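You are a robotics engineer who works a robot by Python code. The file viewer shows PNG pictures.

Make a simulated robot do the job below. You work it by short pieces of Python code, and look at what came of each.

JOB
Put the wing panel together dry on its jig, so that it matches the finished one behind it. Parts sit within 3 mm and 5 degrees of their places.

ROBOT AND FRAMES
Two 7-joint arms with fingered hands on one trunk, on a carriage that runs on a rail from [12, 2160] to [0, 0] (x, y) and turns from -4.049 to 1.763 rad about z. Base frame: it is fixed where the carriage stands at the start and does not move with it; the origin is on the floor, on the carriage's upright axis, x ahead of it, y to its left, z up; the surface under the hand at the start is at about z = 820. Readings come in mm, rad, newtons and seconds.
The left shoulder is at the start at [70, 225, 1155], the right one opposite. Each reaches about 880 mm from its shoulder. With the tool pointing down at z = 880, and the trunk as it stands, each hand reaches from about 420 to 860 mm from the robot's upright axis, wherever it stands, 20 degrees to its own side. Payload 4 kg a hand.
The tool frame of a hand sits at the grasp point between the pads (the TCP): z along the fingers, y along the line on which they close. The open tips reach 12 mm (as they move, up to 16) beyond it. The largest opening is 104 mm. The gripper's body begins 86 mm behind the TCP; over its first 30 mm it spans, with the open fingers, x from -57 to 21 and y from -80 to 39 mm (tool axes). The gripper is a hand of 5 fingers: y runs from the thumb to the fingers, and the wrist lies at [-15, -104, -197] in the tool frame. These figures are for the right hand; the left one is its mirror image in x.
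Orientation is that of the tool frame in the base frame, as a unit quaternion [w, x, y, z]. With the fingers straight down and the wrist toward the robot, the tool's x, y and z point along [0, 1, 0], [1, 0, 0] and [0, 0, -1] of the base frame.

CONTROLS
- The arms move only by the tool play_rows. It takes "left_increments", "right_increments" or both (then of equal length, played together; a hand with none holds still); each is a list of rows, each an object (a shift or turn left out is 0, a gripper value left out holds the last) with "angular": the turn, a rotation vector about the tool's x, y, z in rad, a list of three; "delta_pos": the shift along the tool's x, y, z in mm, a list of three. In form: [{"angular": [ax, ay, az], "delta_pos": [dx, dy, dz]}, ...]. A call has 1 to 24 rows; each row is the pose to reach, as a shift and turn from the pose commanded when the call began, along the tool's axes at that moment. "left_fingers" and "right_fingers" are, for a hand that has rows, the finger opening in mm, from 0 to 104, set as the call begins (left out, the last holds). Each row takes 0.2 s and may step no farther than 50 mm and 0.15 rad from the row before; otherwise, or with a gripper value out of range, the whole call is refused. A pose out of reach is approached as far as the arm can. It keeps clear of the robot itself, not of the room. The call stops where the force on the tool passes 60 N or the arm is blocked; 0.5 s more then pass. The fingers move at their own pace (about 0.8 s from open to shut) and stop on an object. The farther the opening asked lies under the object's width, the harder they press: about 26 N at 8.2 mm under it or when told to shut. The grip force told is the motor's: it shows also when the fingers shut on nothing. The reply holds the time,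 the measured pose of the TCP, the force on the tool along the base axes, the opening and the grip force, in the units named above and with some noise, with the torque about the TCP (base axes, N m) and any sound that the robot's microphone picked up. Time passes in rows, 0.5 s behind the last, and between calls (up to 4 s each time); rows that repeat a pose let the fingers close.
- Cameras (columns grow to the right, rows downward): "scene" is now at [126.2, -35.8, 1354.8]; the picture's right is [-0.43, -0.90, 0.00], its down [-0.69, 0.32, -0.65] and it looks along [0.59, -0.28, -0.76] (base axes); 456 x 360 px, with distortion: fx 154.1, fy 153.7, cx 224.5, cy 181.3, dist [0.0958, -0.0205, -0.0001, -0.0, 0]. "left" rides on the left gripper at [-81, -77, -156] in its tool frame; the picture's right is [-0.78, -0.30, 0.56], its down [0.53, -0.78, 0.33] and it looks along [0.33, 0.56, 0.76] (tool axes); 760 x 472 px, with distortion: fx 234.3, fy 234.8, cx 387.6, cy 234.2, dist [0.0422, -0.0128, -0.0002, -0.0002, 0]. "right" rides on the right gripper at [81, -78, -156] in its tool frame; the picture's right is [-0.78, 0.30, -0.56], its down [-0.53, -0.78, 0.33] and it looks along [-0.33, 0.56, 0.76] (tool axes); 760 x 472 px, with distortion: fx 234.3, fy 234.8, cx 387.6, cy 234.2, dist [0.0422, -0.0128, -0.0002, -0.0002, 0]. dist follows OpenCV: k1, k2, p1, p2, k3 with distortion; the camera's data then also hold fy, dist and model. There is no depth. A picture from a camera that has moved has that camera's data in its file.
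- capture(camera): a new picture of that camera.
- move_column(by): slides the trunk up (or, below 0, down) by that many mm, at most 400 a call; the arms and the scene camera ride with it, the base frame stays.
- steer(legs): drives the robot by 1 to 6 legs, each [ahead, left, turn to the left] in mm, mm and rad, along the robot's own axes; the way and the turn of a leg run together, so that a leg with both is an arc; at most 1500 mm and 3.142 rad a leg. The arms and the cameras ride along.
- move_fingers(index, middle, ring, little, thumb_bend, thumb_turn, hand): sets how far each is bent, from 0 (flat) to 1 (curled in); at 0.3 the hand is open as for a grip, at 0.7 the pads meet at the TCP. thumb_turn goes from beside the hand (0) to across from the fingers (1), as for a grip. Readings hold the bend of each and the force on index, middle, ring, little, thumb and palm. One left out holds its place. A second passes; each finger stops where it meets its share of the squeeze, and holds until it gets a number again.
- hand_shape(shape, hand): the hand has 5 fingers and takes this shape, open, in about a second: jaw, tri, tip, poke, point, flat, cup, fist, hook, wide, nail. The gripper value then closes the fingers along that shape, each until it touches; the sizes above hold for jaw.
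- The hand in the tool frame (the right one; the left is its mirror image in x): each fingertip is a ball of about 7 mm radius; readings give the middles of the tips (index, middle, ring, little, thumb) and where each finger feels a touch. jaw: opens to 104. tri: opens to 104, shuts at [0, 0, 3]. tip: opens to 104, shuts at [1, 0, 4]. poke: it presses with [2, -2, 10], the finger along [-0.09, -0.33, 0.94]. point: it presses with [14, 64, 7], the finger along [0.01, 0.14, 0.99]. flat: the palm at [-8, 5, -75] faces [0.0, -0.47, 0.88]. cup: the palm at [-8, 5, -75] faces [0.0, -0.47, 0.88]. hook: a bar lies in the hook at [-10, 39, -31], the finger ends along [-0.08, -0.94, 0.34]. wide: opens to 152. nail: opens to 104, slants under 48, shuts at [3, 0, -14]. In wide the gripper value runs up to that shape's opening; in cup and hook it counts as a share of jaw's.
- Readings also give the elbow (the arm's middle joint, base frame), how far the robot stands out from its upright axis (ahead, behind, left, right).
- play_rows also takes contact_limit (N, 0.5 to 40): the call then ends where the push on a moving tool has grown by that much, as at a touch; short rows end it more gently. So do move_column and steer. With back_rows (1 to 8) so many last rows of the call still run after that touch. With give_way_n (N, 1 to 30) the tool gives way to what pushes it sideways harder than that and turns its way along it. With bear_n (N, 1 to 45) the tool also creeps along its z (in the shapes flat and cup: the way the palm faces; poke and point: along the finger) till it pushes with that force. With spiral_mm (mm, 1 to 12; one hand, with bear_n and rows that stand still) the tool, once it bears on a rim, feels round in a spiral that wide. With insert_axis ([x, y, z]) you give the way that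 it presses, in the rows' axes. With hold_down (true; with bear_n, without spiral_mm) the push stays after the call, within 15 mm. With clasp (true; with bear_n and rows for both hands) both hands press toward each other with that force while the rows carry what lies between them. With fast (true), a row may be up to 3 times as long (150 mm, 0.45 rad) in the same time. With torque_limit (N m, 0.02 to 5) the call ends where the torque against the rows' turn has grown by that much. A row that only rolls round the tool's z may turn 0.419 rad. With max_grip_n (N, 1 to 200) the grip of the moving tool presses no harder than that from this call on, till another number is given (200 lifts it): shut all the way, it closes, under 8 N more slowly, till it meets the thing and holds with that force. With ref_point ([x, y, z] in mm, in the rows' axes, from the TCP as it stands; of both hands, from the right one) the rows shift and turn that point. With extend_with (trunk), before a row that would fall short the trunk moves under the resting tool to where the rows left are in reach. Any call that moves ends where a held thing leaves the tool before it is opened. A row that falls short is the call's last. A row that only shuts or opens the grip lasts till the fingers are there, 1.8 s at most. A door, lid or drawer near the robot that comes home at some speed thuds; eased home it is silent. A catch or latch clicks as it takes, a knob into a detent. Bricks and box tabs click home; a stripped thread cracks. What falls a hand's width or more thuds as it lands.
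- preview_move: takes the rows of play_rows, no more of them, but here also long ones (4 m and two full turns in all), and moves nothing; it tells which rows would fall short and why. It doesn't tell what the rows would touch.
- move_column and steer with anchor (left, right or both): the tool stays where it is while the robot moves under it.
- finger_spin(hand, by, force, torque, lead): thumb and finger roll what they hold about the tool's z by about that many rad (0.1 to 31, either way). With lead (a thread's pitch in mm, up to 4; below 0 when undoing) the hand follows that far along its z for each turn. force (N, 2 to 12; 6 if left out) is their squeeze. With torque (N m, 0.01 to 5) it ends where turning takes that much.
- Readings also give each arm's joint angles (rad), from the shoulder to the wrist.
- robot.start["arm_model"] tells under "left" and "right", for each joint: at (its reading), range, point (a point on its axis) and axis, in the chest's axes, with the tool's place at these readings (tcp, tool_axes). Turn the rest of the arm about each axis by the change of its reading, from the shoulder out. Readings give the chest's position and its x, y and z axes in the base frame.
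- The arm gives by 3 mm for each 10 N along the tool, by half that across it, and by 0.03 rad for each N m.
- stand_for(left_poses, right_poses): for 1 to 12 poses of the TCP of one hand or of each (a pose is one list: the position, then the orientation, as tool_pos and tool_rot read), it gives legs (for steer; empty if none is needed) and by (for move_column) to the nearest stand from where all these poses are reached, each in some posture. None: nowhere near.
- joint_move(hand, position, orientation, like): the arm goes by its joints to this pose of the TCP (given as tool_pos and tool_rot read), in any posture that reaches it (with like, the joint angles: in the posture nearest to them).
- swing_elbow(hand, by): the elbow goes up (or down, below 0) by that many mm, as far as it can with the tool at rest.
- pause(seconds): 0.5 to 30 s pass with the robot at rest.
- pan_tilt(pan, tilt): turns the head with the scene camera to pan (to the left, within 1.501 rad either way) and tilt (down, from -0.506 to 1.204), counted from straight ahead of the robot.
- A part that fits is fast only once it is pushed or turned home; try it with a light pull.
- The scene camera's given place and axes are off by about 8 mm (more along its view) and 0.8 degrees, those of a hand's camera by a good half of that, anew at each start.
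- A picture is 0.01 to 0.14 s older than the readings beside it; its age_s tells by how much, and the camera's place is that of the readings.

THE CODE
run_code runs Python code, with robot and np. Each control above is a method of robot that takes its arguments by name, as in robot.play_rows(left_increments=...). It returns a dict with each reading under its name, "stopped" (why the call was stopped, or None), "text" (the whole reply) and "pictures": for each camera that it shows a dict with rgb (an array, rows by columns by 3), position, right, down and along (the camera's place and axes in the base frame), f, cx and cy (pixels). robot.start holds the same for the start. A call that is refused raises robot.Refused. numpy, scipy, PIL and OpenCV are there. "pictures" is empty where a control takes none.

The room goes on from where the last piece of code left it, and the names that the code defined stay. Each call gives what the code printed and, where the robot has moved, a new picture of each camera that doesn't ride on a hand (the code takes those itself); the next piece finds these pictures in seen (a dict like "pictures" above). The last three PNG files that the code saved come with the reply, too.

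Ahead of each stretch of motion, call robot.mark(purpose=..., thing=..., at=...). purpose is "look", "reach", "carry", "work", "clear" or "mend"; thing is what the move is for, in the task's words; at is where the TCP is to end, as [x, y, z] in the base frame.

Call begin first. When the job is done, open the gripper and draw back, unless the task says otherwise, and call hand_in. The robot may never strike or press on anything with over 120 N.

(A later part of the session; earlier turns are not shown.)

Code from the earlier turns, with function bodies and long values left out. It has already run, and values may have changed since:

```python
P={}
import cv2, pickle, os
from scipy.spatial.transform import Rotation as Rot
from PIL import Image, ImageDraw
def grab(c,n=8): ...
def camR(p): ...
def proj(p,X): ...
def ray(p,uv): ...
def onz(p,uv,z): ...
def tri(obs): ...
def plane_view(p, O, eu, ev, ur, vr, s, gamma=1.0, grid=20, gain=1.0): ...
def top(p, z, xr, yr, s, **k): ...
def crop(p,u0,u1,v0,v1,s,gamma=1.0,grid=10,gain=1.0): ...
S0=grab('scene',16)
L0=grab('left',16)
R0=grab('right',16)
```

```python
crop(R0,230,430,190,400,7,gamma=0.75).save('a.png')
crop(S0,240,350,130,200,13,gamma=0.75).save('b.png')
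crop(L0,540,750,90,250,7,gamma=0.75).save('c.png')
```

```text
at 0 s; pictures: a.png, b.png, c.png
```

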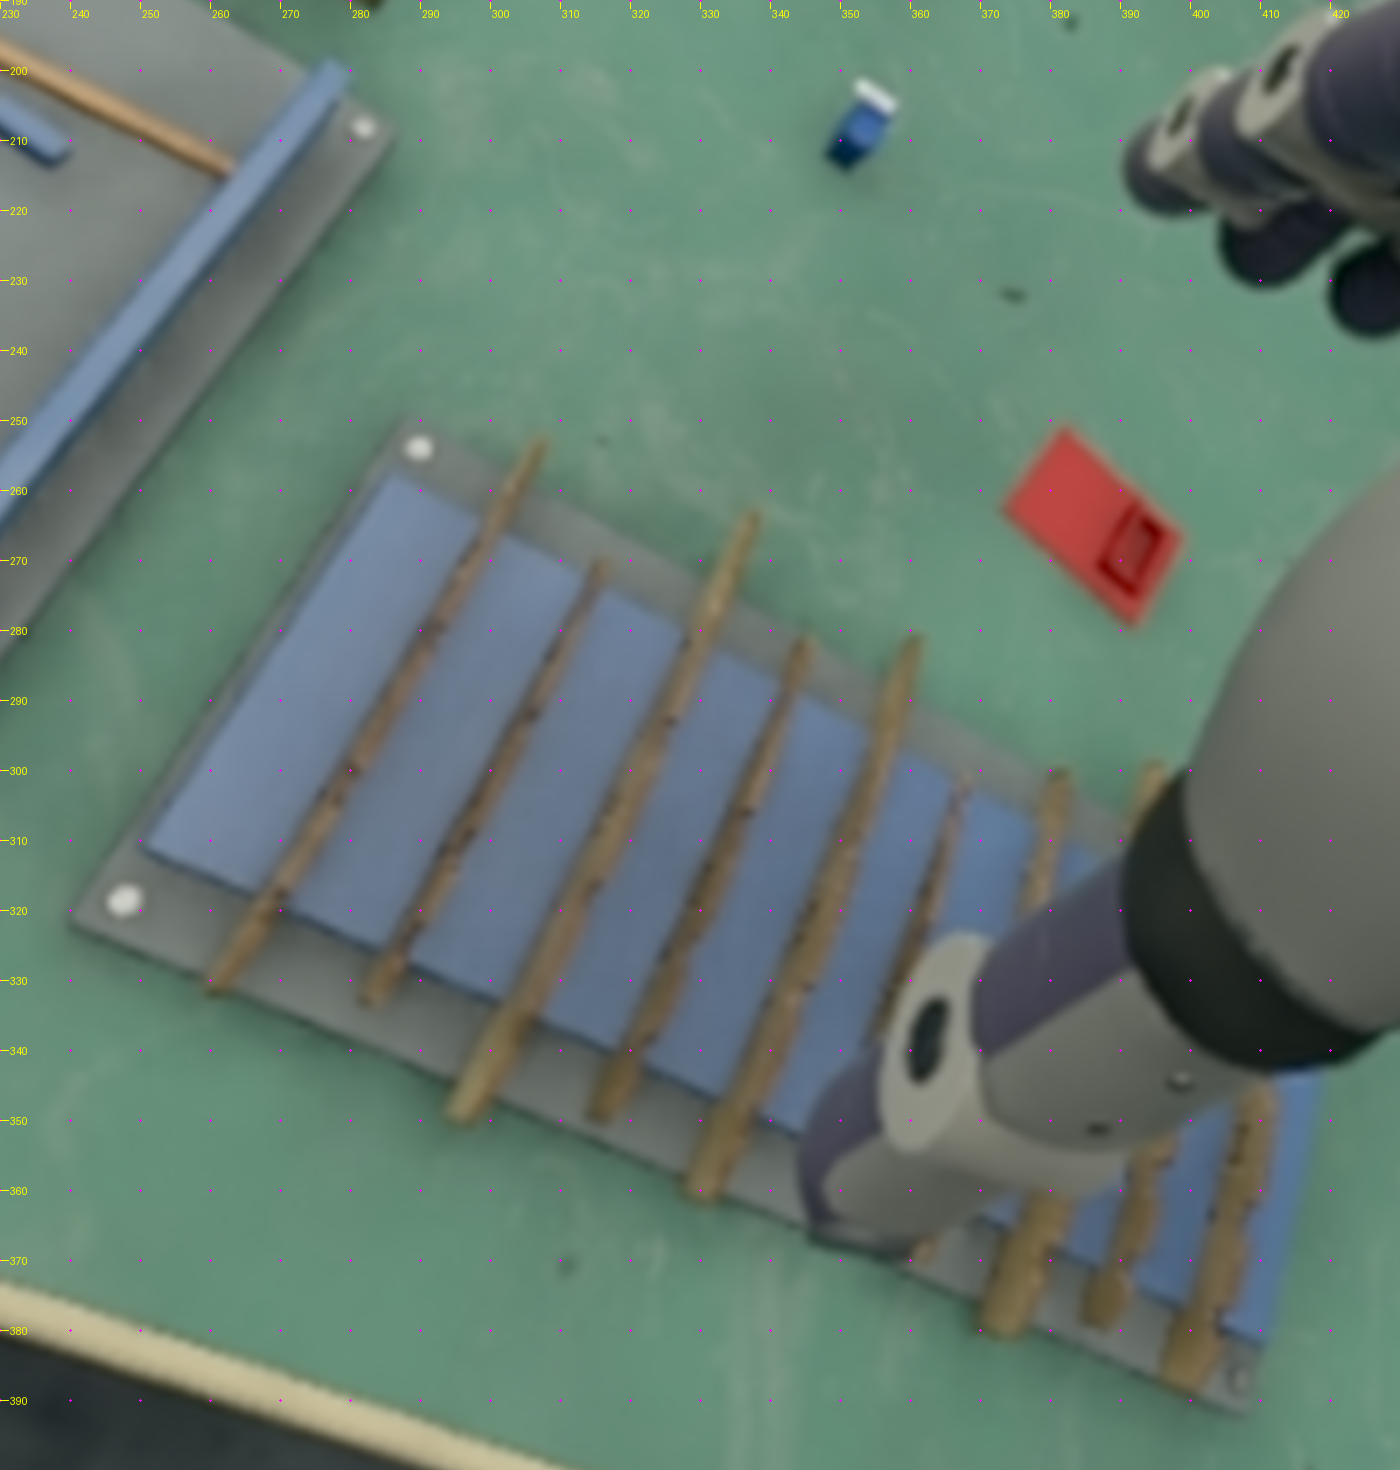

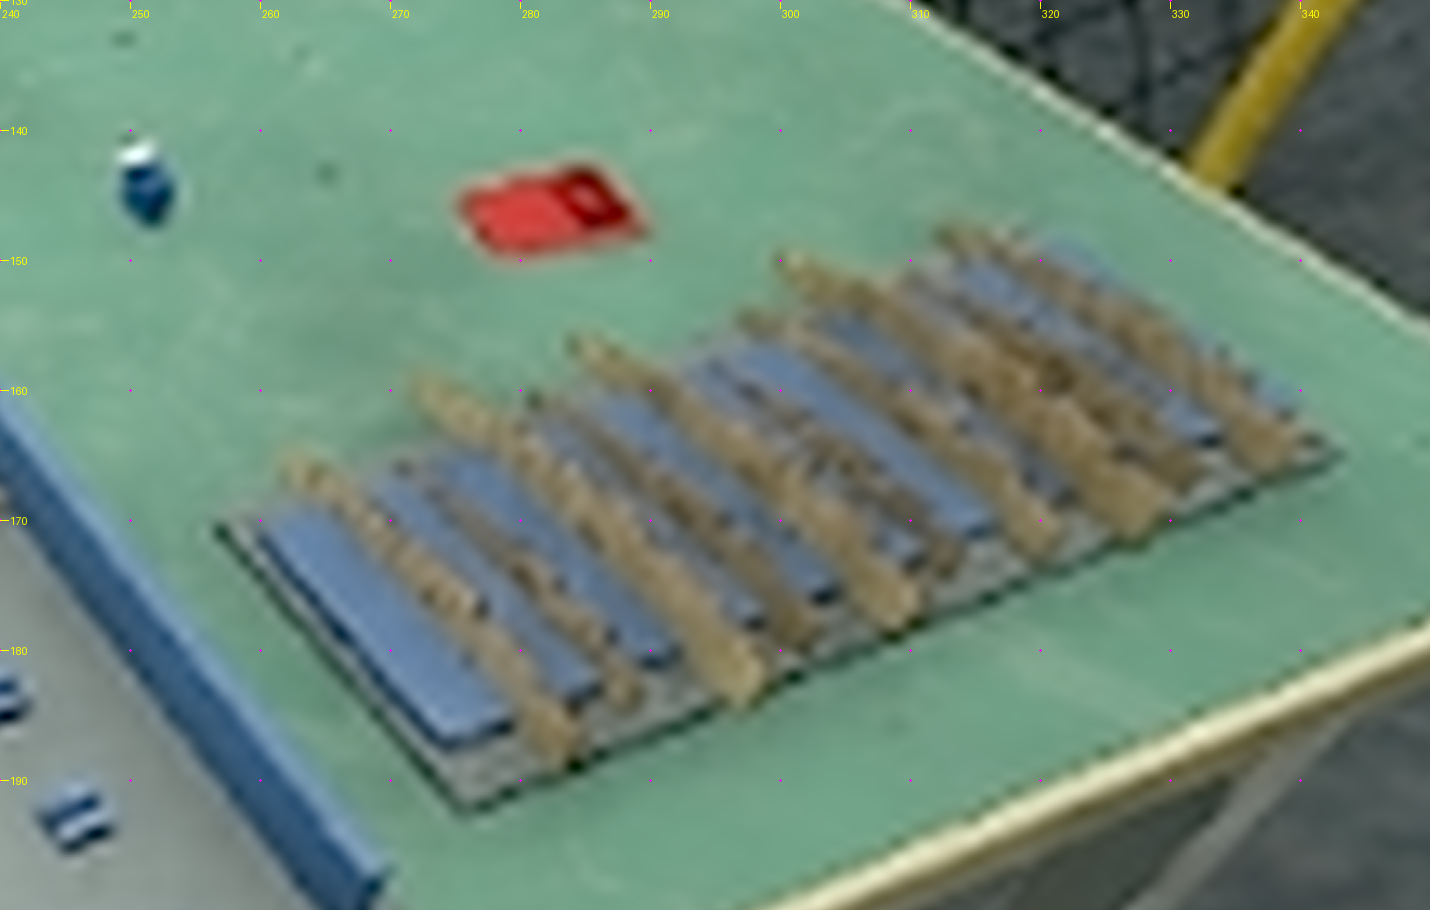

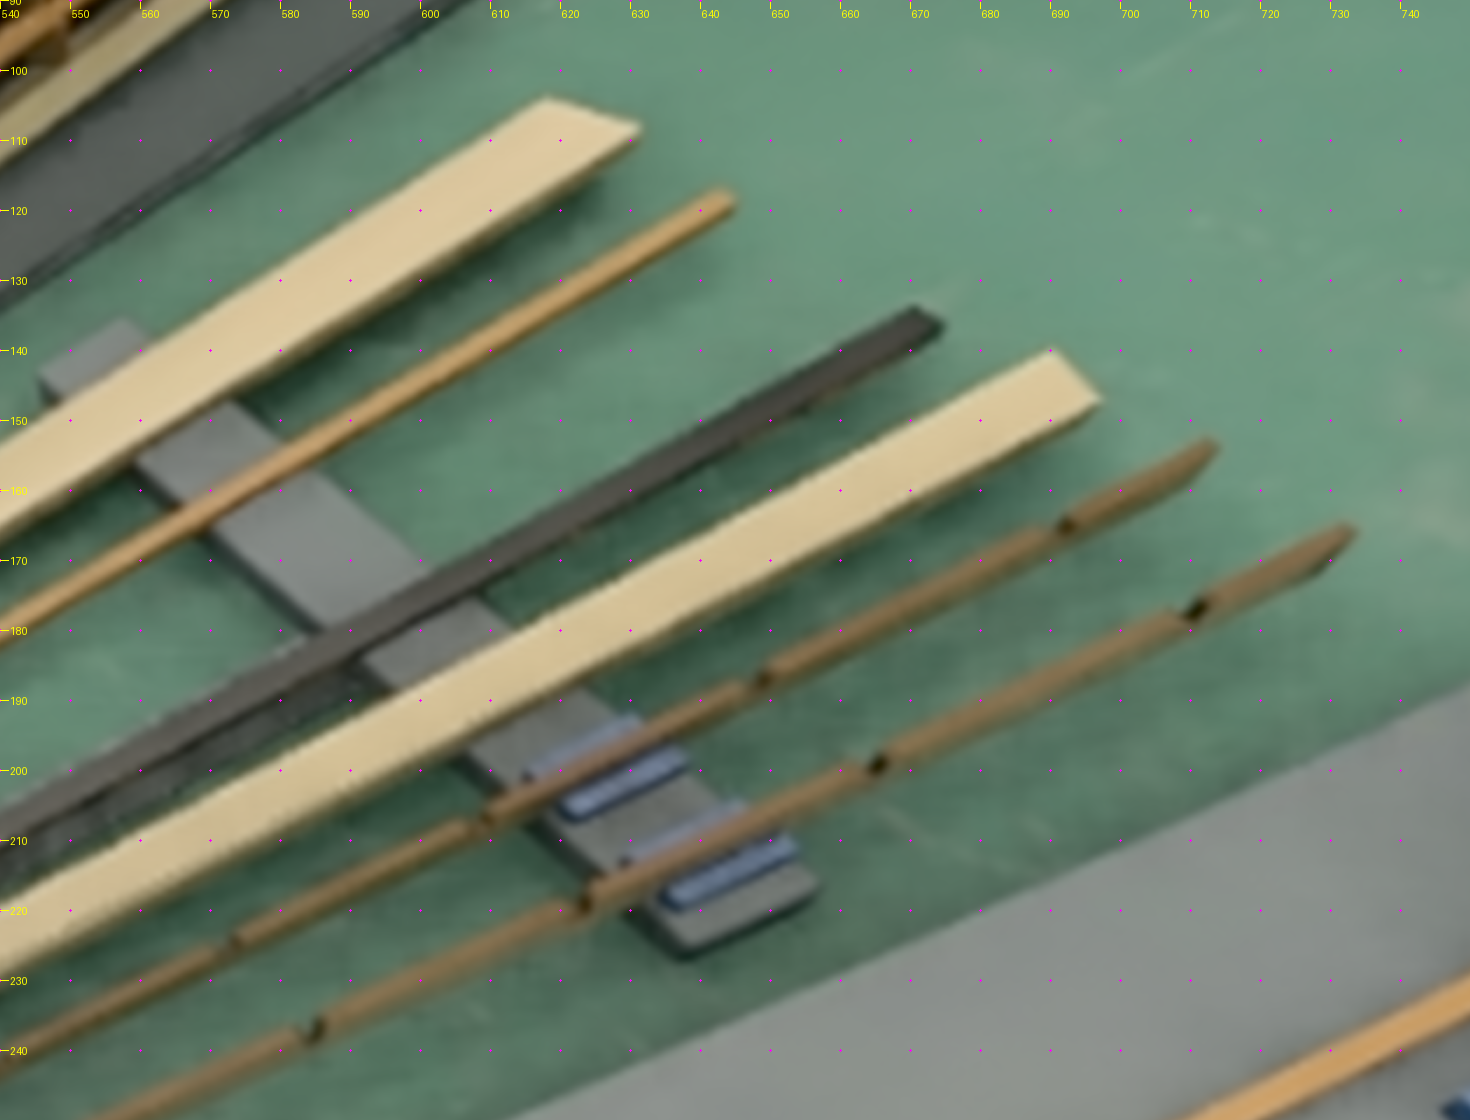

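```python
def q2R(q): return Rot.from_quat([q[1],q[2],q[3],q[0]]).as_matrix()
def R2q(R):
    q=Rot.from_matrix(R).as_quat(); return np.array([q[3],q[0],q[1],q[2]])
st=robot.start
def drawpts(im,p,u0,v0,s,pts,rad=None,col=(255,0,0)):
    d=ImageDraw.Draw(im)
    for X in pts:
        uv=proj(p,X); c=((uv[0]-u0)*s,(uv[1]-v0)*s)
        r=3 if rad is None else rad*p['f']/((np.array(X)-p['position'])@p['along'])*s
        d.ellipse([c[0]-r,c[1]-r,c[0]+r,c[1]+r],outline=col)
    return im
for h,p,box in [('left',L0,(310,450,190,380)),('right',R0,(320,460,190,380))]:
    R=q2R(st[h+'_tool_rot']); t=np.array(st[h+'_tool_pos'])
    tips=np.array(st[h+'_fingertips'])@R.T+t
    im=crop(p,*box,6,gamma=0.6); drawpts(im,p,box[0],box[2],6,tips,7); im.save(h+'.png')
    print(h,R.T@(p['position']-t), camR(p)@R)
print(robot.capture(camera='left').keys())
print(robot.capture(camera='left')['text'])
crop(R0,0,300,0,345,4.5,gamma=0.8,grid=20).save('a.png')
```

```text
left [ -80.4         -77.85980074 -155.72087666] [[-0.77702014 -0.29837703  0.55426604]
 [ 0.53412066 -0.77846452  0.32970914]
 [ 0.33309881  0.55223559  0.76425195]]
right [  83.21865021  -78.61865021 -154.47140219] [[-0.7761342   0.29538412 -0.55710315]
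 [-0.53425815 -0.77732899  0.33215641]
 [-0.3349387   0.55543485  0.76112299]]
dict_keys(['stopped', 'text', 'taken', 'pictures'])
taken
at 0 s; pictures: left.png, right.png, a.png
```

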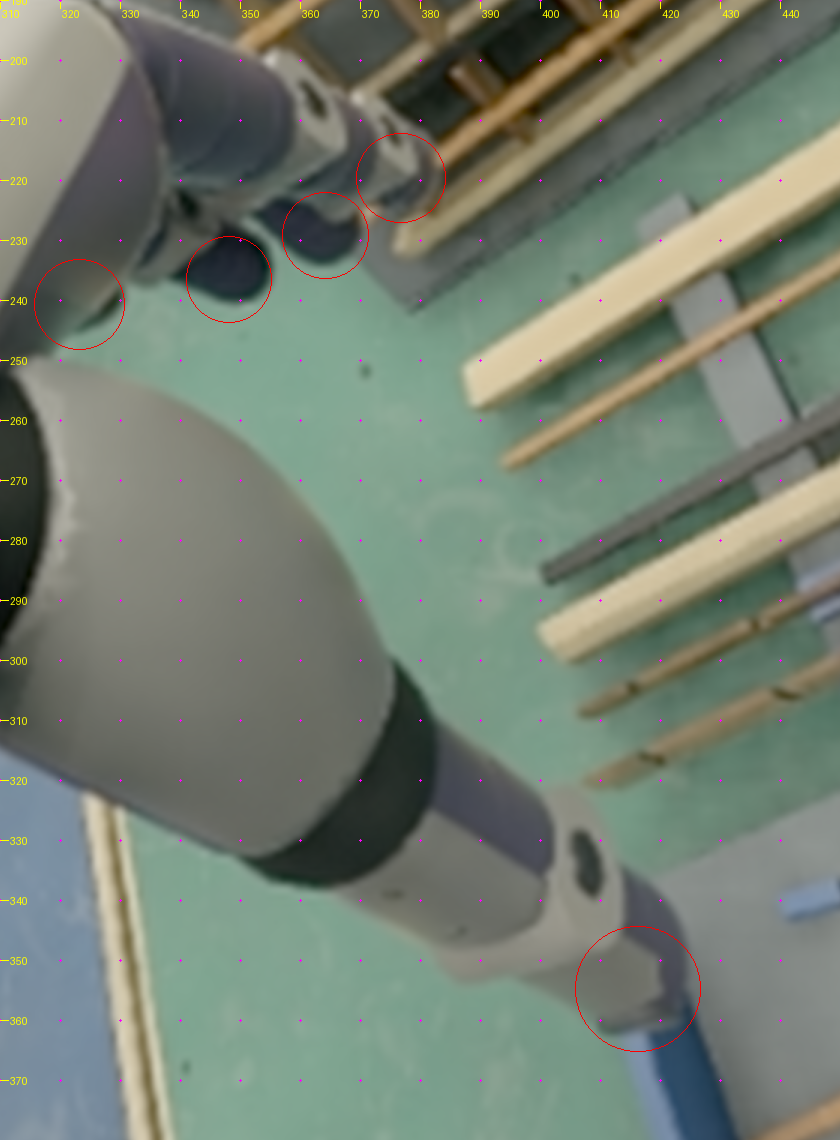

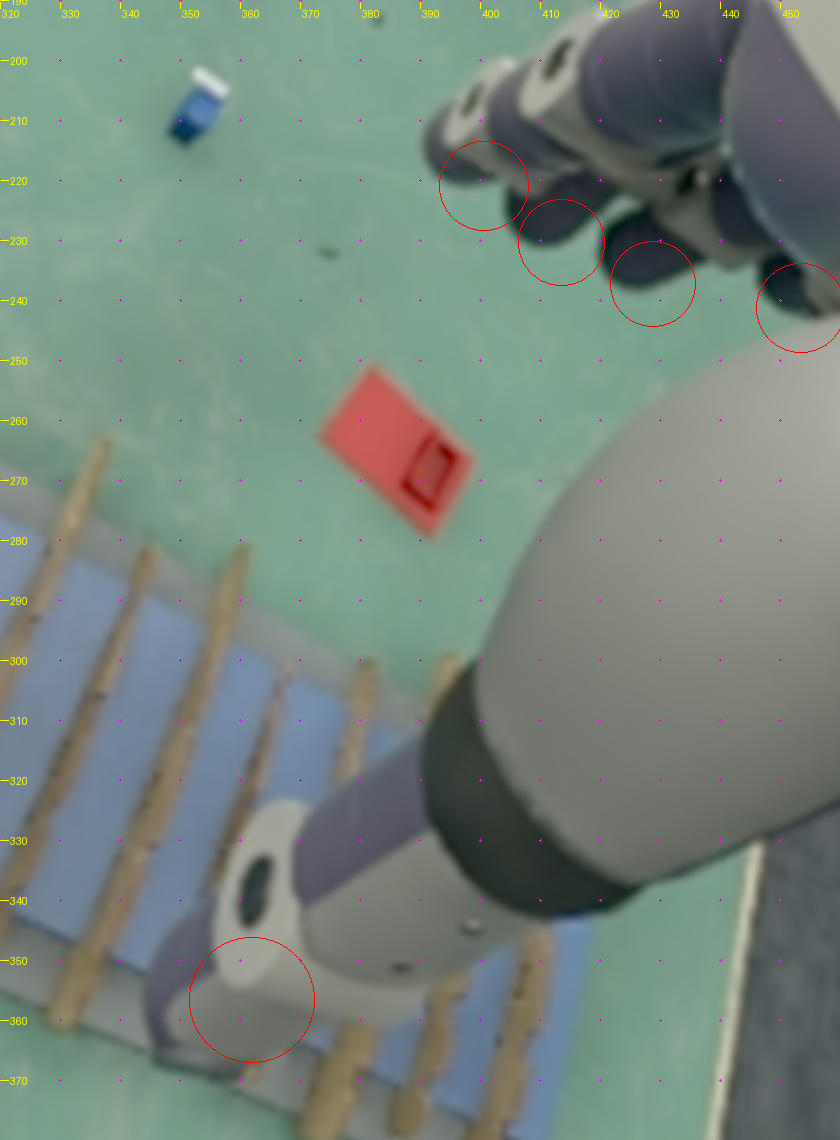

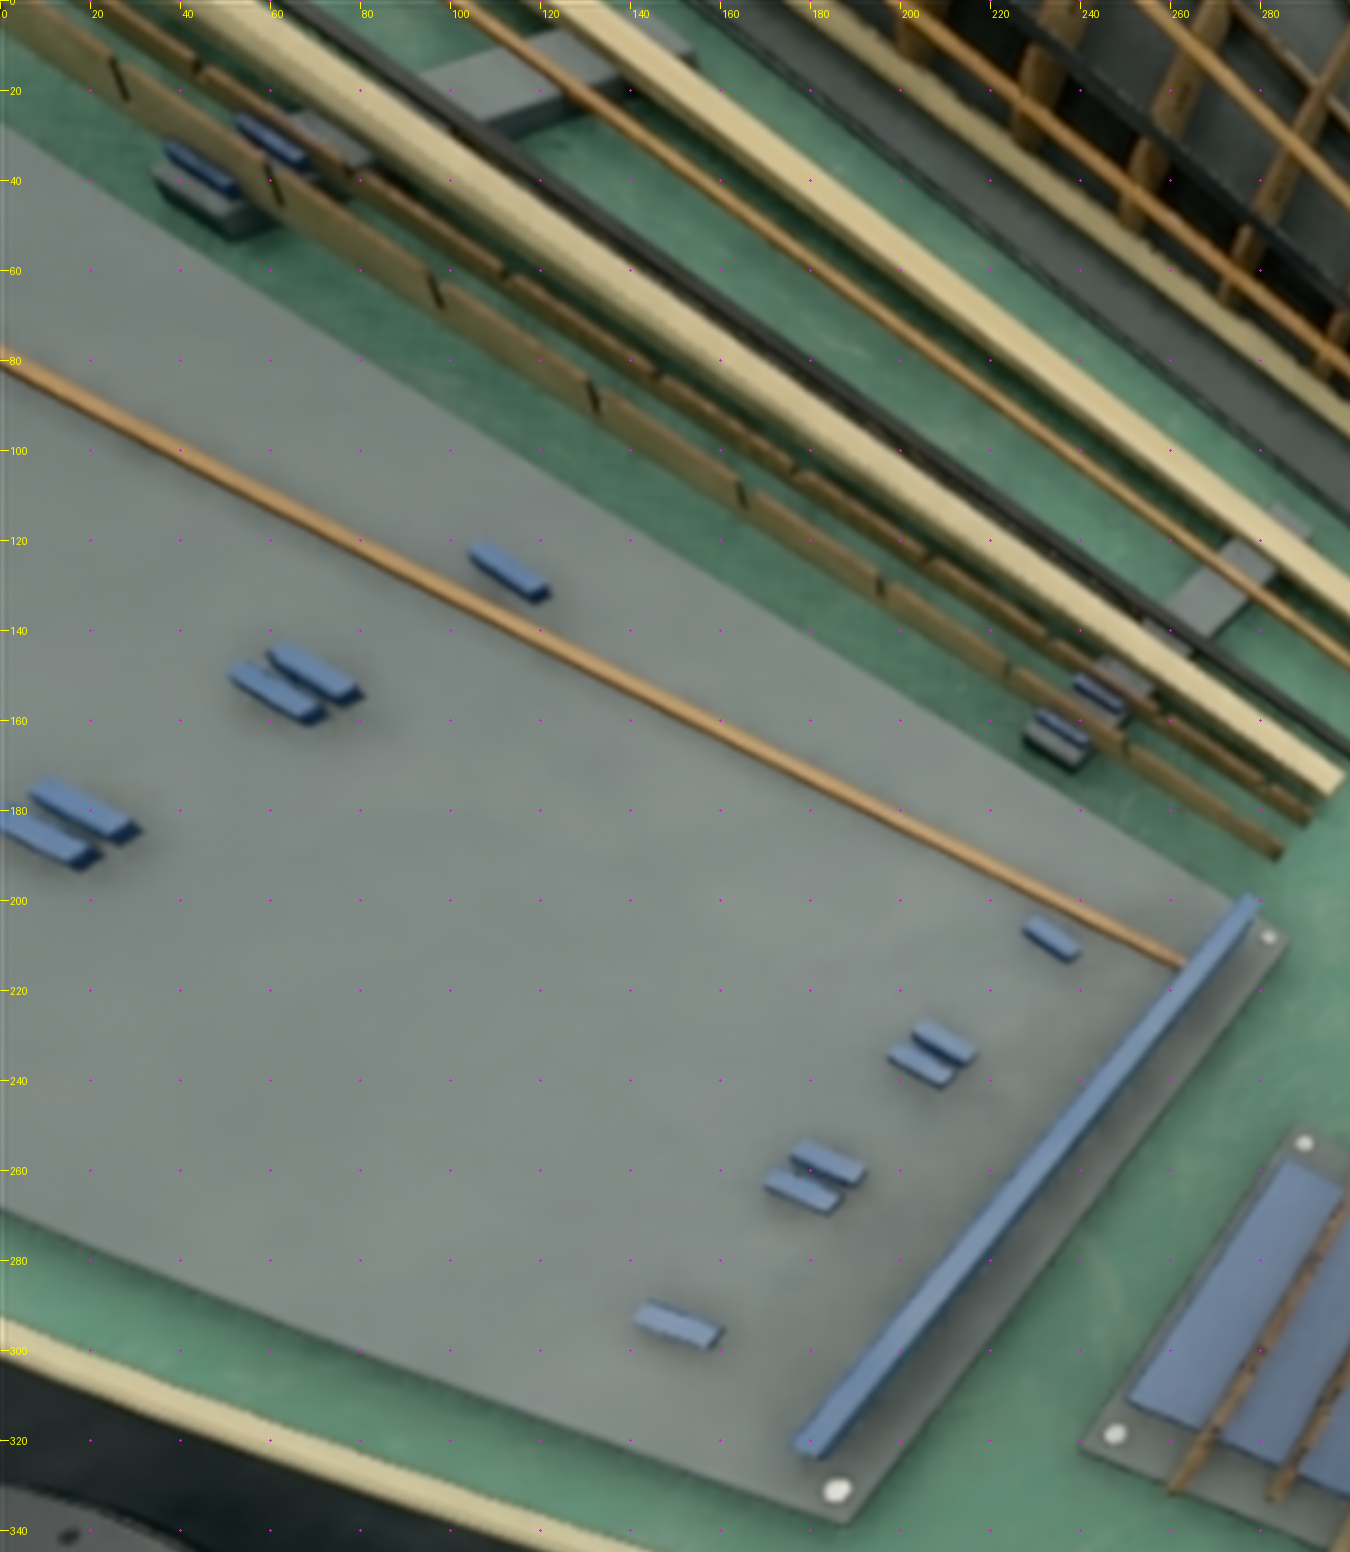

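```python
a=robot.capture(camera='left')['pictures']['left']['rgb'].astype(float); b=robot.capture(camera='left')['pictures']['left']['rgb'].astype(float)
print('noise',(a-b).std())
pts={'TE tip front':((631.5,108.5),(318,150)),'stringer tip':((644,118.5),(311.5,155.5)),'spar tip':((672.5,135),(302,167)),
 'LE tip':((693.5,143.5),(297,173.5)),'rear web tip top':((713.5,153.5),(291.5,180)),'front web tip top':((733,165.5),(284.5,188)),
 'board corner':((612,84),(335,143)),'blockTE mid':((568.7,304.3),(113,126.5)),'pair rear mid':((605.3,355.8),(65.5,151.3)),'pair front mid':((650,417),(13.5,182.5))}
for k,(l,r) in pts.items():
    X,e=tri([(L0,l),(R0,r)]); print(k,X.round(1),e)
RD=np.array([[0,1,0],[1,0,0],[0,0,-1.]]).T
def Rz(a): return Rot.from_rotvec([0,0,a]).as_matrix()
def pose(p,R): return list(map(float,p))+list(map(float,R2q(R)))
print(robot.stand_for(left_poses=[pose([555,120,840],RD),pose([825,120,840],RD),pose([375,120,845],RD)],right_poses=[pose([575,-165,840],RD),pose([825,-165,840],RD),pose([380,-165,845],RD)])['text'])
RR=Rz(np.pi/2)@RD
print(robot.stand_for(right_poses=[pose([460,-740,850],RR),pose([460,-420,850],RR),pose([470,160,850],RR),pose([470,-290,850],RR)])['text'])
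```

```text
noise 3.69989231495088
TE tip front [ 796.2 -315.9  847. ] [array([0.06, 0.69]), array([ 0.35, -0.24])]
stringer tip [ 769.4 -312.3  847.1] [array([0.09, 0.92]), array([ 0.47, -0.31])]
spar tip [ 723.6 -311.8  847.6] [array([0.09, 0.95]), array([ 0.49, -0.3 ])]
LE tip [ 696.6 -312.6  852.4] [array([0.09, 0.87]), array([ 0.45, -0.27])]
rear web tip top [ 671.7 -312.5  855.4] [array([0.09, 0.78]), array([ 0.41, -0.23])]
front web tip top [ 646.9 -312.   854.5] [array([0.24, 1.72]), array([ 0.91, -0.51])]
board corner [ 861.4 -337.3  839.5] [array([0.09, 1.  ]), array([ 0.48, -0.36])]
blockTE mid [576.2 -69.6 848.5] [array([0.51, 3.25]), array([ 3.72, -0.61])]
pair rear mid [508.2 -66.1 846.3] [array([0.83, 4.4 ]), array([ 5.19, -0.69])]
pair front mid [442.6 -64.5 843.3] [array([1.33, 5.96]), array([ 6.79, -0.97])]
legs: None
by: None
legs: None
by: None
at 0 s; pictures: scene
```

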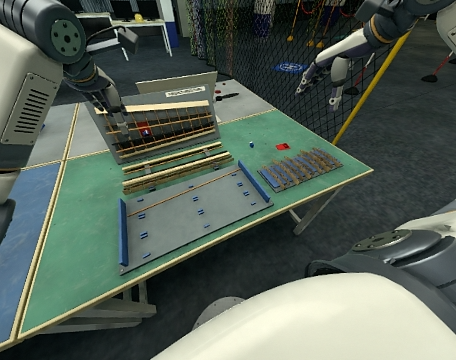

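```python
AM=robot.start['arm_model']
def fk(h,q,chest=np.array([-0.2,-0.7,1155.]),yaw=0.0,full=False):
    m=AM[h]; R=np.eye(3); t=np.zeros(3); pts=[];axs=[]
    for i in range(7):
        a=np.array(m['axis'][i]);a/=np.linalg.norm(a); p=np.array(m['point'][i])
        pts.append(R@p+t); axs.append(R@a)
        Ri=Rot.from_rotvec(a*(q[i]-m['at'][i])).as_matrix()
        t=R@(p-Ri@p)+t; R=R@Ri
    C=Rz(yaw)
    P=C@(R@np.array(m['tcp'])+t)+chest; RT=C@R@np.array(m['tool_axes']).T
    if full: return P,RT,np.array(pts)@C.T+chest,np.array(axs)@C.T
    return P,RT
from scipy.optimize import least_squares
def ik(h,p,R,q0=None,chest=np.array([-0.2,-0.7,1155.]),yaw=0.0,w=1e-2):
    m=AM[h]; lo=np.array(m['range'])[:,0]+0.03;hi=np.array(m['range'])[:,1]-0.03
    q0=np.clip(np.array(m['at'] if q0 is None else q0),lo+1e-3,hi-1e-3)
    def f(q):
        P,RT=fk(h,q,chest,yaw); return np.r_[P-p,300*Rot.from_matrix(RT@R.T).as_rotvec(),w*(q-q0)*10]
    s=least_squares(f,q0,bounds=(lo,hi))
    return s.x,np.linalg.norm(s.fun[:6])
for dz in [0,-100,-200,100]:
    ch=np.array([-0.2,-0.7,1155.+dz]); print('dz',dz)
    for h,p,R in [('left',[555,120,840],RD),('left',[800,120,840],RD),('left',[375,120,845],RD),('left',[440,120,845],RD),('right',[800,-165,840],RD),('right',[380,-165,845],RD),('right',[440,-165,845],RD),
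              ('right',[460,-740,850],RR),('right',[460,-420,850],RR),('right',[470,160,850],RR),('right',[470,-290,850],RR)]:
        q,e=ik(h,np.array(p,float),R,chest=ch); print('  ',h,p,'RR' if R is RR else 'RD',q.round(2),round(e,1))
```

```text
dz 0
   left [555, 120, 840] RD [ 0.82  0.6  -1.02  1.93  0.46 -1.5   1.03] 0.0
   left [800, 120, 840] RD [ 1.22  0.09 -0.95  0.59  0.62 -0.98  0.47] 0.0
   left [375, 120, 845] RD [ 2.01  0.34 -2.54  2.48  0.57 -1.2   2.45] 4.4
   left [440, 120, 845] RD [ 0.73  0.72 -1.09  2.31  0.38 -1.68  1.23] 0.0
   right [800, -165, 840] RD [ 1.14  0.13 -0.67  0.65  0.46 -1.03  0.32] 0.0
   right [380, -165, 845] RD [ 0.16  0.57 -0.55  2.48  0.17 -1.78  0.79] 11.8
   right [440, -165, 845] RD [ 0.35  0.64 -0.63  2.35  0.3  -1.7   0.87] 0.0
   right [460, -740, 850] RR [ 1.25  1.02 -0.75  0.12  1.39 -1.85 -2.47] 69.7
   right [460, -420, 850] RR [ 0.39  0.98 -0.13  1.48  1.64 -1.76 -1.43] 0.0
   right [470, 160, 850] RR [ 0.84 -0.02 -0.94  1.49  1.   -1.4  -0.46] 0.0
   right [470, -290, 850] RR [ 0.46  0.85 -0.3   1.72  1.56 -1.64 -1.12] 0.0
dz -100
   left [555, 120, 840] RD [ 0.98  0.57 -0.9   2.    0.61 -1.72  0.98] 0.0
   left [800, 120, 840] RD [ 1.33  0.13 -0.91  0.71  0.65 -1.18  0.46] 0.0
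   left [375, 120, 845] RD [ 2.51  0.25 -2.54  2.48  1.03 -0.81  2.28] 26.5
   left [440, 120, 845] RD [ 0.89  0.63 -0.9   2.39  0.63 -1.95  1.19] 0.0
   right [800, -165, 840] RD [-1.12  2.54  0.83  1.44  1.4  -0.57  1.03] 112.1
   right [380, -165, 845] RD [-0.73  2.54  0.62  2.48  1.02 -0.95  1.95] 34.1
   right [440, -165, 845] RD [-0.94  2.34  0.83  2.42  0.94 -1.11  1.78] 0.0
   right [460, -740, 850] RR [-1.12  2.03  0.32  0.47  2.83 -1.74 -2.4 ] 73.6
   right [460, -420, 850] RR [ 0.57  1.01 -0.1   1.53  1.72 -1.92 -1.26] 0.0
   right [470, 160, 850] RR [ 1.01 -0.05 -0.89  1.54  1.1  -1.53 -0.33] 0.0
   right [470, -290, 850] RR [ 0.65  0.86 -0.25  1.77  1.66 -1.81 -0.95] 0.0
dz -200
   left [555, 120, 840] RD [ 1.16  0.5  -0.79  1.97  0.75 -1.92  0.94] 0.0
   left [800, 120, 840] RD [ 1.5   0.1  -0.87  0.66  0.69 -1.31  0.41] 0.0
   left [375, 120, 845] RD [ 2.91  0.35 -2.51  2.48  1.58 -0.69  1.8 ] 12.4
   left [440, 120, 845] RD [ 1.33  0.67 -0.97  2.34  1.04 -1.98  1.35] 0.0
   right [800, -165, 840] RD [-1.12  2.54  1.04  1.34  1.5  -0.77  0.84] 90.7
   right [380, -165, 845] RD [-0.28  2.54  0.6   2.48  1.53 -0.83  1.61] 19.0
   right [440, -165, 845] RD [-0.56  2.37  0.79  2.38  1.38 -1.03  1.56] 0.0
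   right [460, -740, 850] RR [-1.12  2.11  0.36  0.23  2.83 -1.98 -2.38] 71.3
   right [460, -420, 850] RR [-0.66  1.89  0.68  1.49  2.46 -1.51 -1.47] 0.0
   right [470, 160, 850] RR [-1.12  2.54  1.31  2.    2.08 -0.59 -0.32] 140.5
   right [470, -290, 850] RR [-0.78  2.02  0.83  1.74  2.48 -1.24 -1.21] 0.0
dz 100
   left [555, 120, 840] RD [ 0.7   0.59 -1.11  1.78  0.31 -1.28  1.08] 0.0
   left [800, 120, 840] RD [ 1.21 -0.08 -1.11  0.12  0.84 -0.63  0.32] 6.5
   left [375, 120, 845] RD [ 0.54  0.78 -1.34  2.3   0.06 -1.52  1.4 ] 0.0
   left [440, 120, 845] RD [ 0.59  0.73 -1.23  2.14  0.18 -1.43  1.29] 0.0
   right [800, -165, 840] RD [ 1.19 -0.03 -0.66  0.12  0.51 -0.64  0.18] 2.5
   right [380, -165, 845] RD [-0.06  0.62 -0.61  2.32 -0.01 -1.42  0.84] 0.0
   right [440, -165, 845] RD [ 0.11  0.58 -0.61  2.17  0.09 -1.41  0.8 ] 0.0
   right [460, -740, 850] RR [ 1.03  0.98 -0.68  0.12  1.48 -1.68 -2.52] 85.8
   right [460, -420, 850] RR [ 0.32  0.89 -0.2   1.33  1.55 -1.62 -1.61] 0.0
   right [470, 160, 850] RR [ 0.69 -0.03 -0.96  1.34  0.92 -1.24 -0.63] 0.0
   right [470, -290, 850] RR [ 0.35  0.79 -0.36  1.58  1.47 -1.49 -1.31] 0.0
at 0 s; pictures: none, as the robot has not moved
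```

```python
for h,p,R in [('left',[555,120,840],RD),('left',[800,120,840],RD),('left',[375,120,845],RD),('left',[440,120,845],RD),('right',[800,-165,840],RD),('right',[380,-165,845],RD),('right',[440,-165,845],RD),
              ('right',[460,-740,850],RR),('right',[460,-420,850],RR),('right',[470,160,850],RR),('right',[470,-290,850],RR)]:
    r=robot.stand_for(**{h+'_poses':[pose(p,R)]}); print(h,p,r['text'].replace('\n',' '))
```

```text
left [555, 120, 840] legs: [] by: 0.0
left [800, 120, 840] legs: [[0.0, 0.0, -0.524]] by: -100.0
left [375, 120, 845] legs: [] by: 0.0
left [440, 120, 845] legs: [] by: 0.0
right [800, -165, 840] legs: [[0.0, 0.0, 0.524]] by: -100.0
right [380, -165, 845] legs: [] by: 100.0
right [440, -165, 845] legs: [] by: 0.0
right [460, -740, 850] legs: None by: None
right [460, -420, 850] legs: [] by: 0.0
right [470, 160, 850] legs: [] by: 0.0
right [470, -290, 850] legs: [] by: 0.0
at 0 s; pictures: scene
```

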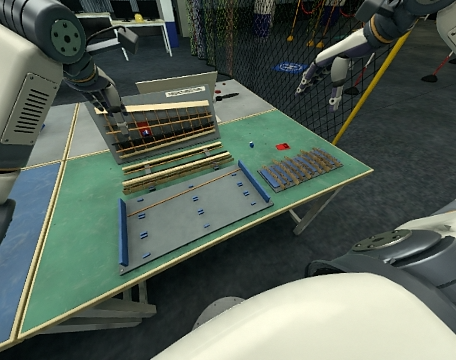

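```python
RL=Rz(-np.pi/2)@RD
def path_ik(h,poses,q0,chest=np.array([-0.2,-0.7,1155.]),yaw=0,n=8,verbose=True):
    q=np.array(q0); P,R=fk(h,q,chest,yaw); out=[]
    for p1,R1 in poses:
        p1=np.array(p1,float); rv=Rot.from_matrix(R1@R.T).as_rotvec(); emax=0
        for k in range(1,n+1):
            q,e=ik(h,P+(p1-P)*k/n,Rot.from_rotvec(rv*k/n).as_matrix()@R,q,chest,yaw,w=0.05); emax=max(emax,e)
        P,R=p1,R1; out.append(q)
        if verbose: print('  ',p1,q.round(2),round(e,1),round(emax,1),'elbow',fk(h,q,chest,yaw,True)[2][3].round(0))
    return out
q0=ik('right',np.array([500,-165,900.]),RD)[0]
print('RL');path_ik('right',[([460,-420,850],RL),([460,-740,850],RL),([470,-290,850],RL),([470,-100,850],RL),([470,0,850],RL),([470,160,850],RL)],q0)
print('RR');path_ik('right',[([460,-420,850],RR),([460,-600,850],RR),([460,-635,850],RR),([460,-670,850],RR),([460,-705,850],RR)],q0)
for p in [[460,-740,850],[470,-290,850],[470,0,850],[470,160,850]]:
    print(p,robot.stand_for(right_poses=[pose(p,RL)])['text'].replace('\n',' '))
print(robot.stand_for(right_poses=[pose([460,-740,850],RL),pose([470,160,850],RL)])['text'])
print(robot.stand_for(right_poses=[pose([460,-740,850],RL),pose([470,60,850],RL)])['text'])
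top(S0,845,(350,620),(-350,-800),3.2,grid=20).save('a.png')
```

```text
RL
   [ 460. -420.  850.] [-1.12  2.16  0.64  1.96  1.2  -1.5   2.56] 0.0 0.0 elbow [ 256. -502. 1227.]
   [ 460. -740.  850.] [-1.09  1.85  0.53  1.21  1.19 -1.05  1.7 ] 0.0 0.0 elbow [ 170. -550. 1188.]
   [ 470. -290.  850.] [-1.12  2.54  0.65  1.99  1.45 -1.43  2.83] 11.3 11.3 elbow [ 335. -409. 1265.]
   [ 470. -100.  850.] [-1.12  2.54  0.92  2.12  1.56 -1.44  2.94] 130.1 130.1 elbow [ 335. -406. 1269.]
   [470.   0. 850.] [-1.12  2.54  1.01  2.15  1.61 -1.39  2.97] 200.7 200.7 elbow [ 335. -406. 1271.]
   [470. 160. 850.] [-1.12  2.54  1.1   2.17  1.67 -1.26  2.97] 320.5 320.5 elbow [ 335. -405. 1273.]
RR
   [ 460. -420.  850.] [-0.93  2.46 -0.21  1.48  0.35  1.03  0.68] 0.0 0.0 elbow [ 291. -443. 1297.]
   [ 460. -600.  850.] [-1.12  2.16  0.    0.89  0.04  1.41  0.71] 19.7 19.7 elbow [ 248. -509. 1219.]
   [ 460. -635.  850.] [-1.12  2.13  0.    0.83  0.02  1.44  0.69] 36.3 36.3 elbow [ 240. -515. 1215.]
   [ 460. -670.  850.] [-1.12  2.1   0.    0.78  0.    1.46  0.66] 54.1 54.1 elbow [ 232. -520. 1211.]
   [ 460. -705.  850.] [-1.12  2.07  0.    0.73 -0.02  1.47  0.64] 73.0 73.0 elbow [ 225. -524. 1208.]
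[460, -740, 850] legs: [[0.0, 0.0, 0.262]] by: -100.0
[470, -290, 850] legs: [] by: 0.0
[470, 0, 850] legs: [] by: 0.0
[470, 160, 850] legs: [[0.8, 144.4, 0.0]] by: 0.0
legs: [[0.0, 0.0, 0.524]]
by: -100.0
legs: [[0.0, 0.0, 0.262]]
by: -100.0
at 0 s; pictures: scene, a.png
```

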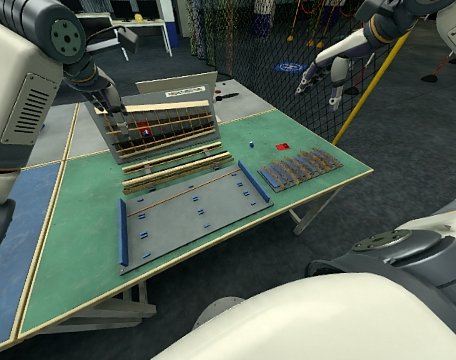

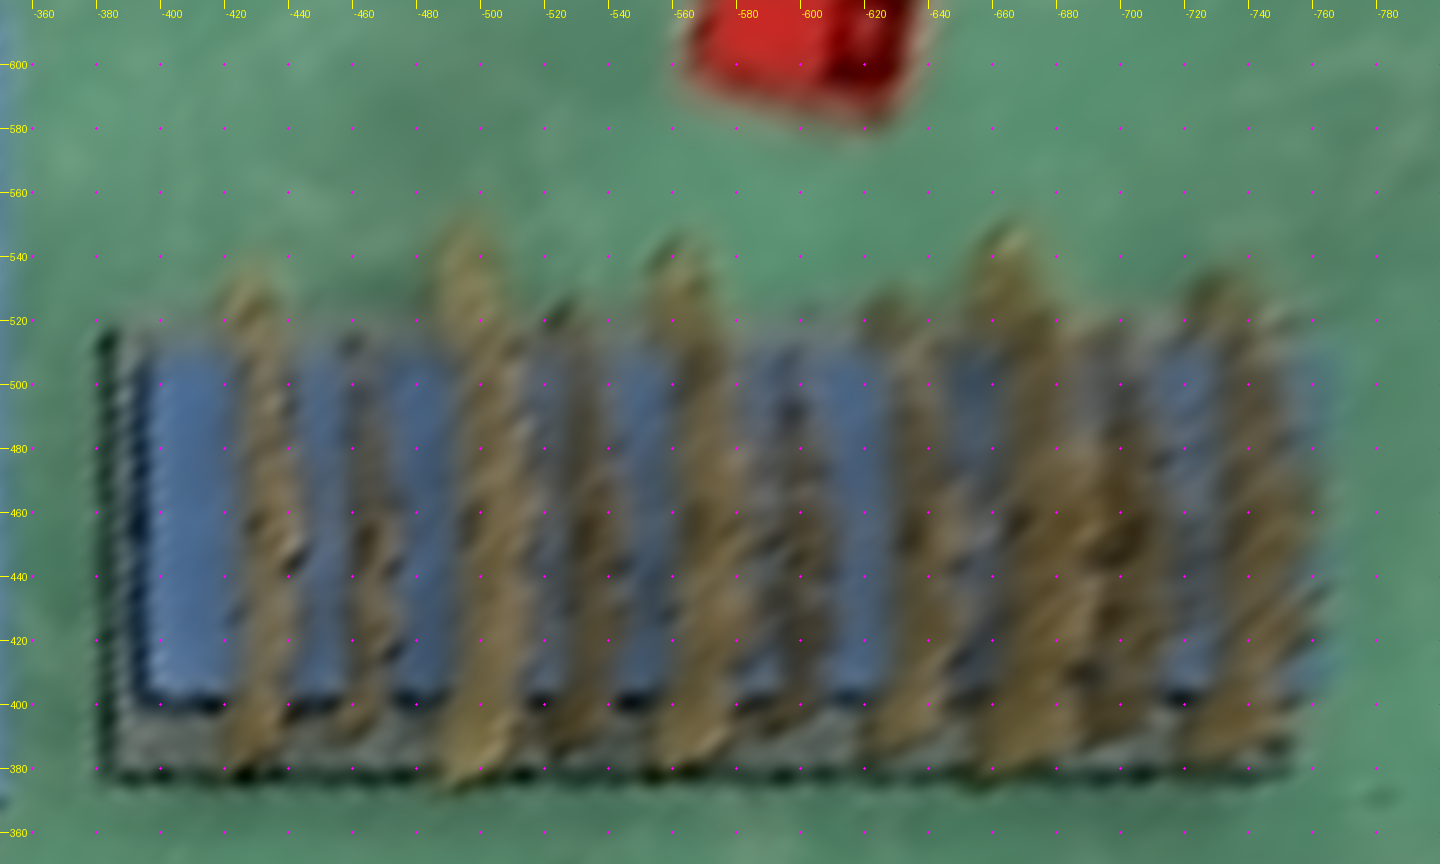

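```python
LAST={k:v for k,v in robot.start.items() if k not in('pictures','arm_model')}
CMD={'left':(np.array([623.4,42.3,1132.4]),RD.copy()),'right':(np.array([435.9,-448.3,1167.2]),RD.copy())}
LOG=[]
def note_read(r):
    global LAST
    d={k:v for k,v in r.items() if k not in('pictures',)}
    LAST.update(d); LOG.append(d); return r
def meas(h): return np.array(LAST[h+'_tool_pos']),q2R(LAST[h+'_tool_rot'])
def show(r,hands=('left','right'),extra=()):
    print('t',r.get('clock'),'stopped:',r['stopped'])
    for h in hands:
        if h+'_tool_pos' in r:
            print(' ',h,r[h+'_tool_pos'],'rot',np.round(Rot.from_matrix(q2R(r[h+'_tool_rot'])@RD.T).as_rotvec(),3),'F',r[h+'_ft_force'],'T',r.get(h+'_torque'),'gap',r[h+'_finger_gap'],'grip',r[h+'_grip_force'],'ff',r.get(h+'_finger forces'))
    known=set(robot.start.keys())
    for k in r:
        if k not in known or k in extra: print('  *',k,r[k])
def rows_from(h,poses):
    p0,R0=CMD[h]
    return [{'delta_pos':[float(x) for x in R0.T@(np.array(p,float)-p0)],'angular':[float(x) for x in Rot.from_matrix(R0.T@R).as_rotvec()]} for p,R in poses]
def curve(h,ways,round_mm=25):
    # dense path through the way points with rounded corners; returns positions, rotations
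    P=[CMD[h][0]]+[np.array(w[0],float) for w in ways]; Rs=[CMD[h][1]]+[w[1] for w in ways]
    return P,Rs
def plan(targets,step=35.,astep=0.11,n=None,rnd=0.3,ease=True):
    # targets: {hand:[(p,R),...]} with the same count of way points for each hand
    hs=list(targets); K=len(targets[hs[0]])
    PR={h:curve(h,targets[h]) for h in hs}
    seg=np.array([max(max(np.linalg.norm(PR[h][0][i+1]-PR[h][0][i])/step,Rot.from_matrix(PR[h][1][i+1]@PR[h][1][i].T).magnitude()/astep) for h in hs) for i in range(K)])+1e-6
    cum=np.r_[0,np.cumsum(seg)]; T=cum[-1]
    if n is None: n=int(np.ceil(T*(1.25 if ease else 1.0)))+ (1 if ease and T>0.5 else 0)
    n=max(n,1)
    u=np.arange(1,n+1)/n
    if ease and n>2:
        a=0.2; v=1/(1-a)
        u=np.where(u<a,v*u*u/(2*a),np.where(u>1-a,1-v*(1-u)**2/(2*a),v*(u-a/2)))
    out={}
    for h in hs:
        P,Rs=PR[h]; L=[]
        for s in u*T:
            i=min(np.searchsorted(cum,s,side='right')-1,K-1); f=(s-cum[i])/seg[i]
            p=P[i]+(P[i+1]-P[i])*f
            for j in range(1,K):   # round the corners
                w=rnd*min(seg[j-1],seg[j]); d=abs(s-cum[j])
                if d<w:
                    dv=(P[j+1]-P[j])/seg[j]-(P[j]-P[j-1])/seg[j-1]
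                    p=p+dv*(w-d)**2/(4*w)
            R=Rot.from_rotvec(Rot.from_matrix(Rs[i+1]@Rs[i].T).as_rotvec()*f).as_matrix()@Rs[i]
            L.append((p,R))
        out[h]=L
    return out
def play(pl,fingers=None,hold=0,quiet=False,**kw):
    pl={h:list(v)+[v[-1]]*hold for h,v in pl.items()}
    N=len(next(iter(pl.values()))); r=None
    for i0 in range(0,N,24):
        args={h+'_increments':rows_from(h,v[i0:i0+24]) for h,v in pl.items()}
        if fingers and i0==0:
            for h,g in fingers.items(): args[h+'_fingers']=float(g)
        r=note_read(robot.play_rows(**args,**kw))
        for h,v in pl.items(): CMD[h]=v[i0:i0+24][-1]
        if r['stopped'] or 'bear_n' in kw or 'give_way_n' in kw:
            for h in pl: CMD[h]=(meas(h)[0],CMD[h][1])
            if r['stopped']: break
    if not quiet: show(r,list(pl))
    return r
def go(targets,fingers=None,hold=0,step=35.,astep=0.11,n=None,rnd=0.3,ease=True,**kw):
    return play(plan(targets,step,astep,n,rnd,ease),fingers,hold,**kw)
def prev(targets):
    r=robot.preview_move(**{h+'_increments':rows_from(h,v) for h,v in targets.items()}); print(r['text']); return r
RS=Rz(0.07)@RD
prev({'left':[([585,90,1010],RD),([548,110,900],RS),([548,110,835],RS),([548,110,900],RS),([745,110,900],RD),([745,110,835],RD),([800,110,835],RD)],
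      'right':[([540,-230,1010],RD),([566,-165,900],RS),([566,-165,835],RS),([566,-165,900],RS),([745,-165,900],RD),([745,-165,835],RD),([800,-165,835],RD)]})
```

```text
right hand would fall short: row 3, 5, 6, 7 (row 3: joint 1, 2 at its end (1 is at the shoulder); short by 18.0 mm and 0.0 rad; another posture of the arm reaches the last pose; with extend_with the robot looks for a place from which the rows are in reach)
left fingertips at the last pose, as now bent (base frame): [[858.0, 104.0, 832.0], [859.0, 121.0, 831.0], [860.0, 138.0, 835.0], [857.0, 153.0, 854.0], [741.0, 110.0, 833.0]]
right fingertips at the last pose, as now bent (base frame): [[858.0, -158.0, 832.0], [859.0, -175.0, 831.0], [859.0, -192.0, 835.0], [857.0, -207.0, 854.0], [741.0, -164.0, 833.0]]
at 0 s; pictures: scene
```

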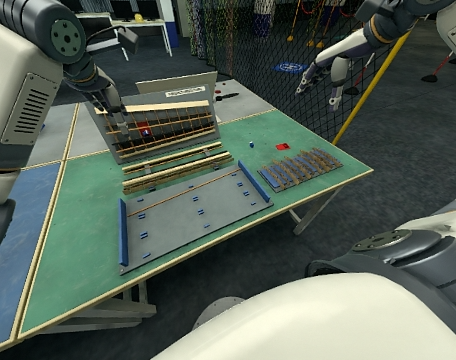

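```python
qn=np.array([0.7,0.65,-0.5,1.95,0.55,-1.7,0.7])
qt,e=ik('right',np.array([560,-180,950.]),RS,qn,w=0.05); print(qt.round(2),e,fk('right',qt,full=True)[2][3].round(0))
qs=np.array(LAST['right_joint angles'])
for f in np.linspace(0,1,6):
    P,R,pts,_=fk('right',qs+(qt-qs)*f,full=True); print(P.round(0),pts[3].round(0),R[:,2].round(2))
path_ik('right',[([566,-165,835],RS),([745,-165,835],RD),([800,-165,835],RD),([440,-165,840],RD),([380,-165,840],RD)],qt)
```

```text
[ 0.78  0.56 -0.56  2.01  0.59 -1.75  0.65] 0.00016082284495961435 [ 288. -399.  959.]
[ 436. -449. 1167.] [  80. -564. 1192.] [-0.  0. -1.]
[ 456. -458. 1089.] [ 103. -563. 1121.] [-0.05  0.06 -1.  ]
[ 483. -429. 1020.] [ 139. -545. 1057.] [-0.09  0.09 -0.99]
[ 514. -367.  970.] [ 186. -510. 1007.] [-0.11  0.08 -0.99]
[ 542. -281.  946.] [ 237. -460.  973.] [-0.08  0.05 -1.  ]
[ 560. -180.  950.] [ 288. -399.  959.] [ 0.  0. -1.]
   [ 566. -165.  835.] [ 0.58  0.55 -0.66  1.91  0.42 -1.48  0.67] 0.0 0.0 elbow [ 246. -394.  917.]
   [ 745. -165.  835.] [ 0.96  0.27 -0.69  1.09  0.43 -1.21  0.46] 0.0 0.0 elbow [ 350. -303.  977.]
   [ 800. -165.  835.] [ 1.14  0.13 -0.68  0.64  0.47 -1.02  0.33] 0.0 0.0 elbow [ 384. -256. 1027.]
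   [ 440. -165.  840.] [ 0.35  0.66 -0.65  2.34  0.3  -1.68  0.89] 0.0 0.0 elbow [ 179. -425.  901.]
   [ 380. -165.  840.] [ 0.2   0.65 -0.62  2.48  0.2  -1.74  0.88] 9.6 9.6 elbow [ 140. -422.  886.]
at 0 s; pictures: none, as the robot has not moved
```

```python
VIEWS={}
def snap(name,hands=('left','right'),n=10):
    for h in hands:
        p=grab(h,n); p['tool']=(np.array(LAST[h+'_tool_pos']),q2R(LAST[h+'_tool_rot'])); p['cmd']=CMD[h]
        p['tips']=np.array(LAST[h+'_fingertips']); p['name']=name
        VIEWS[name+'_'+h[0]]=p
        t,R=p['tool']; print(name,h,'cam in tool',(R.T@(p['position']-t)).round(1),'cam-cmd',(CMD[h][1].T@(p['position']-CMD[h][0])).round(1),(Rot.from_matrix(camR(p)@CMD[h][1]).as_rotvec()).round(4))
for h,p in [('left',L0),('right',R0)]:
    p['tool']=(np.array(st[h+'_tool_pos']),q2R(st[h+'_tool_rot'])); p['cmd']=CMD[h]; p['tips']=np.array(st[h+'_fingertips']); VIEWS['s_'+h[0]]=p
robot.mark(purpose='reach',thing='stringer lying on the jig',at=[550,110,960])
r=note_read(robot.hand_shape(shape='nail',hand='left')); r=note_read(robot.hand_shape(shape='nail',hand='right'))
r=go({'left':[([550,110,960],RS)]},fingers={'left':30})
robot.mark(purpose='reach',thing='stringer lying on the jig',at=[565,-170,960])
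r=note_read(robot.joint_move(hand='right',position=[565,-170,960],orientation=list(map(float,R2q(RS))),like=[0.65,0.75,-0.42,2.0,0.78,-1.78,0.6]))
CMD['right']=(np.array([565,-170,960.]),RS)
print(r['text'])
snap('h1')
for h in 'lr':
    p=VIEWS['h1_'+h]; crop(p,0,760,0,472,2,gamma=0.8,grid=50).save(h+'.png')
```

```text
t 4.1 stopped: None
  left [550.9, 110.9, 959.9] rot [ 0.003 -0.003  0.065] F [-0.4, 0.4, -0.4] T [0.03, 0.01, 0.0] gap 29.7 grip 0.1 ff [0.1, 0.0, 0.1, 0.0, 0.1, 0.1]
  * left joints allow a turn about the tool's z of [3.84, -1.92]
clock: 6.7
left_tool_pos: [550.6, 109.8, 960.4]
left_tool_rot: [0.001, 0.681, 0.732, 0.003]
left_ft_force: [0.2, 1.0, 0.4]
left_torque: [0.03, 0.0, -0.05]
left_finger_gap: 29.7
left_grip_force: 0.0
left_shape: nail
left_bend: [0.71, 0.93, 0.95, 0.96, 0.5, 1.0]
left_finger forces: [0.1, 0.0, 0.1, 0.1, 0.1, 0.1]
left_fingertips: [[-2.4, 21.8, -13.4], [9.3, -3.8, -47.6], [24.6, -7.6, -54.9], [35.2, -8.5, -62.5], [-2.1, -22.0, -15.6]]
left_joint angles: [1.168, 0.595, -1.086, 2.002, 0.716, -1.733, 1.189]
left_elbow: [340.3, 398.3, 1049.7]
right_tool_pos: [565.0, -168.9, 959.7]
right_tool_rot: [-0.001, 0.683, 0.731, -0.001]
right_ft_force: [0.8, 0.0, -0.7]
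right_torque: [-0.03, -0.02, -0.02]
right_finger_gap: 103.9
right_grip_force: 0.1
right_shape: nail
right_bend: [0.3, 0.93, 0.95, 0.96, 0.3, 0.97]
right_finger forces: [0.0, 0.0, 0.0, 0.0, 0.0, 0.1]
right_fingertips: [[0.7, 58.8, 2.6], [-8.6, -3.7, -46.8], [-25.0, -6.9, -55.7], [-35.8, -8.4, -62.1], [0.1, -59.7, 2.3]]
right_joint angles: [0.927, 0.649, -0.74, 1.99, 0.702, -1.682, 0.787]
right_elbow: [302.8, -420.4, 997.9]
trunk travel left (down, up): [-650.0, 290.0]
robot x, y, heading: [-1.9, -2.9, -0.0]
stands out: [632.0, 228.0, 2381.0, 498.0]
chest position: [0.7, -0.8, 1155.3]
chest axes: [[1.0, 0.0, 0.0001], [0.0, 1.0, 0.0001], [-0.0001, -0.0001, 1.0]]
head pan, tilt: [-0.442, 0.864]
h1 left cam in tool [ -79.6  -78.2 -156.5] cam-cmd [ -80.4  -78.3 -156.2] [0.6798 0.6732 2.5073]
h1 right cam in tool [  81.3  -78.3 -156.3] cam-cmd [  82.5  -77.6 -156.2] [ 0.677  -0.6676 -2.5068]
at 7 s; pictures: scene, l.png, r.png
```

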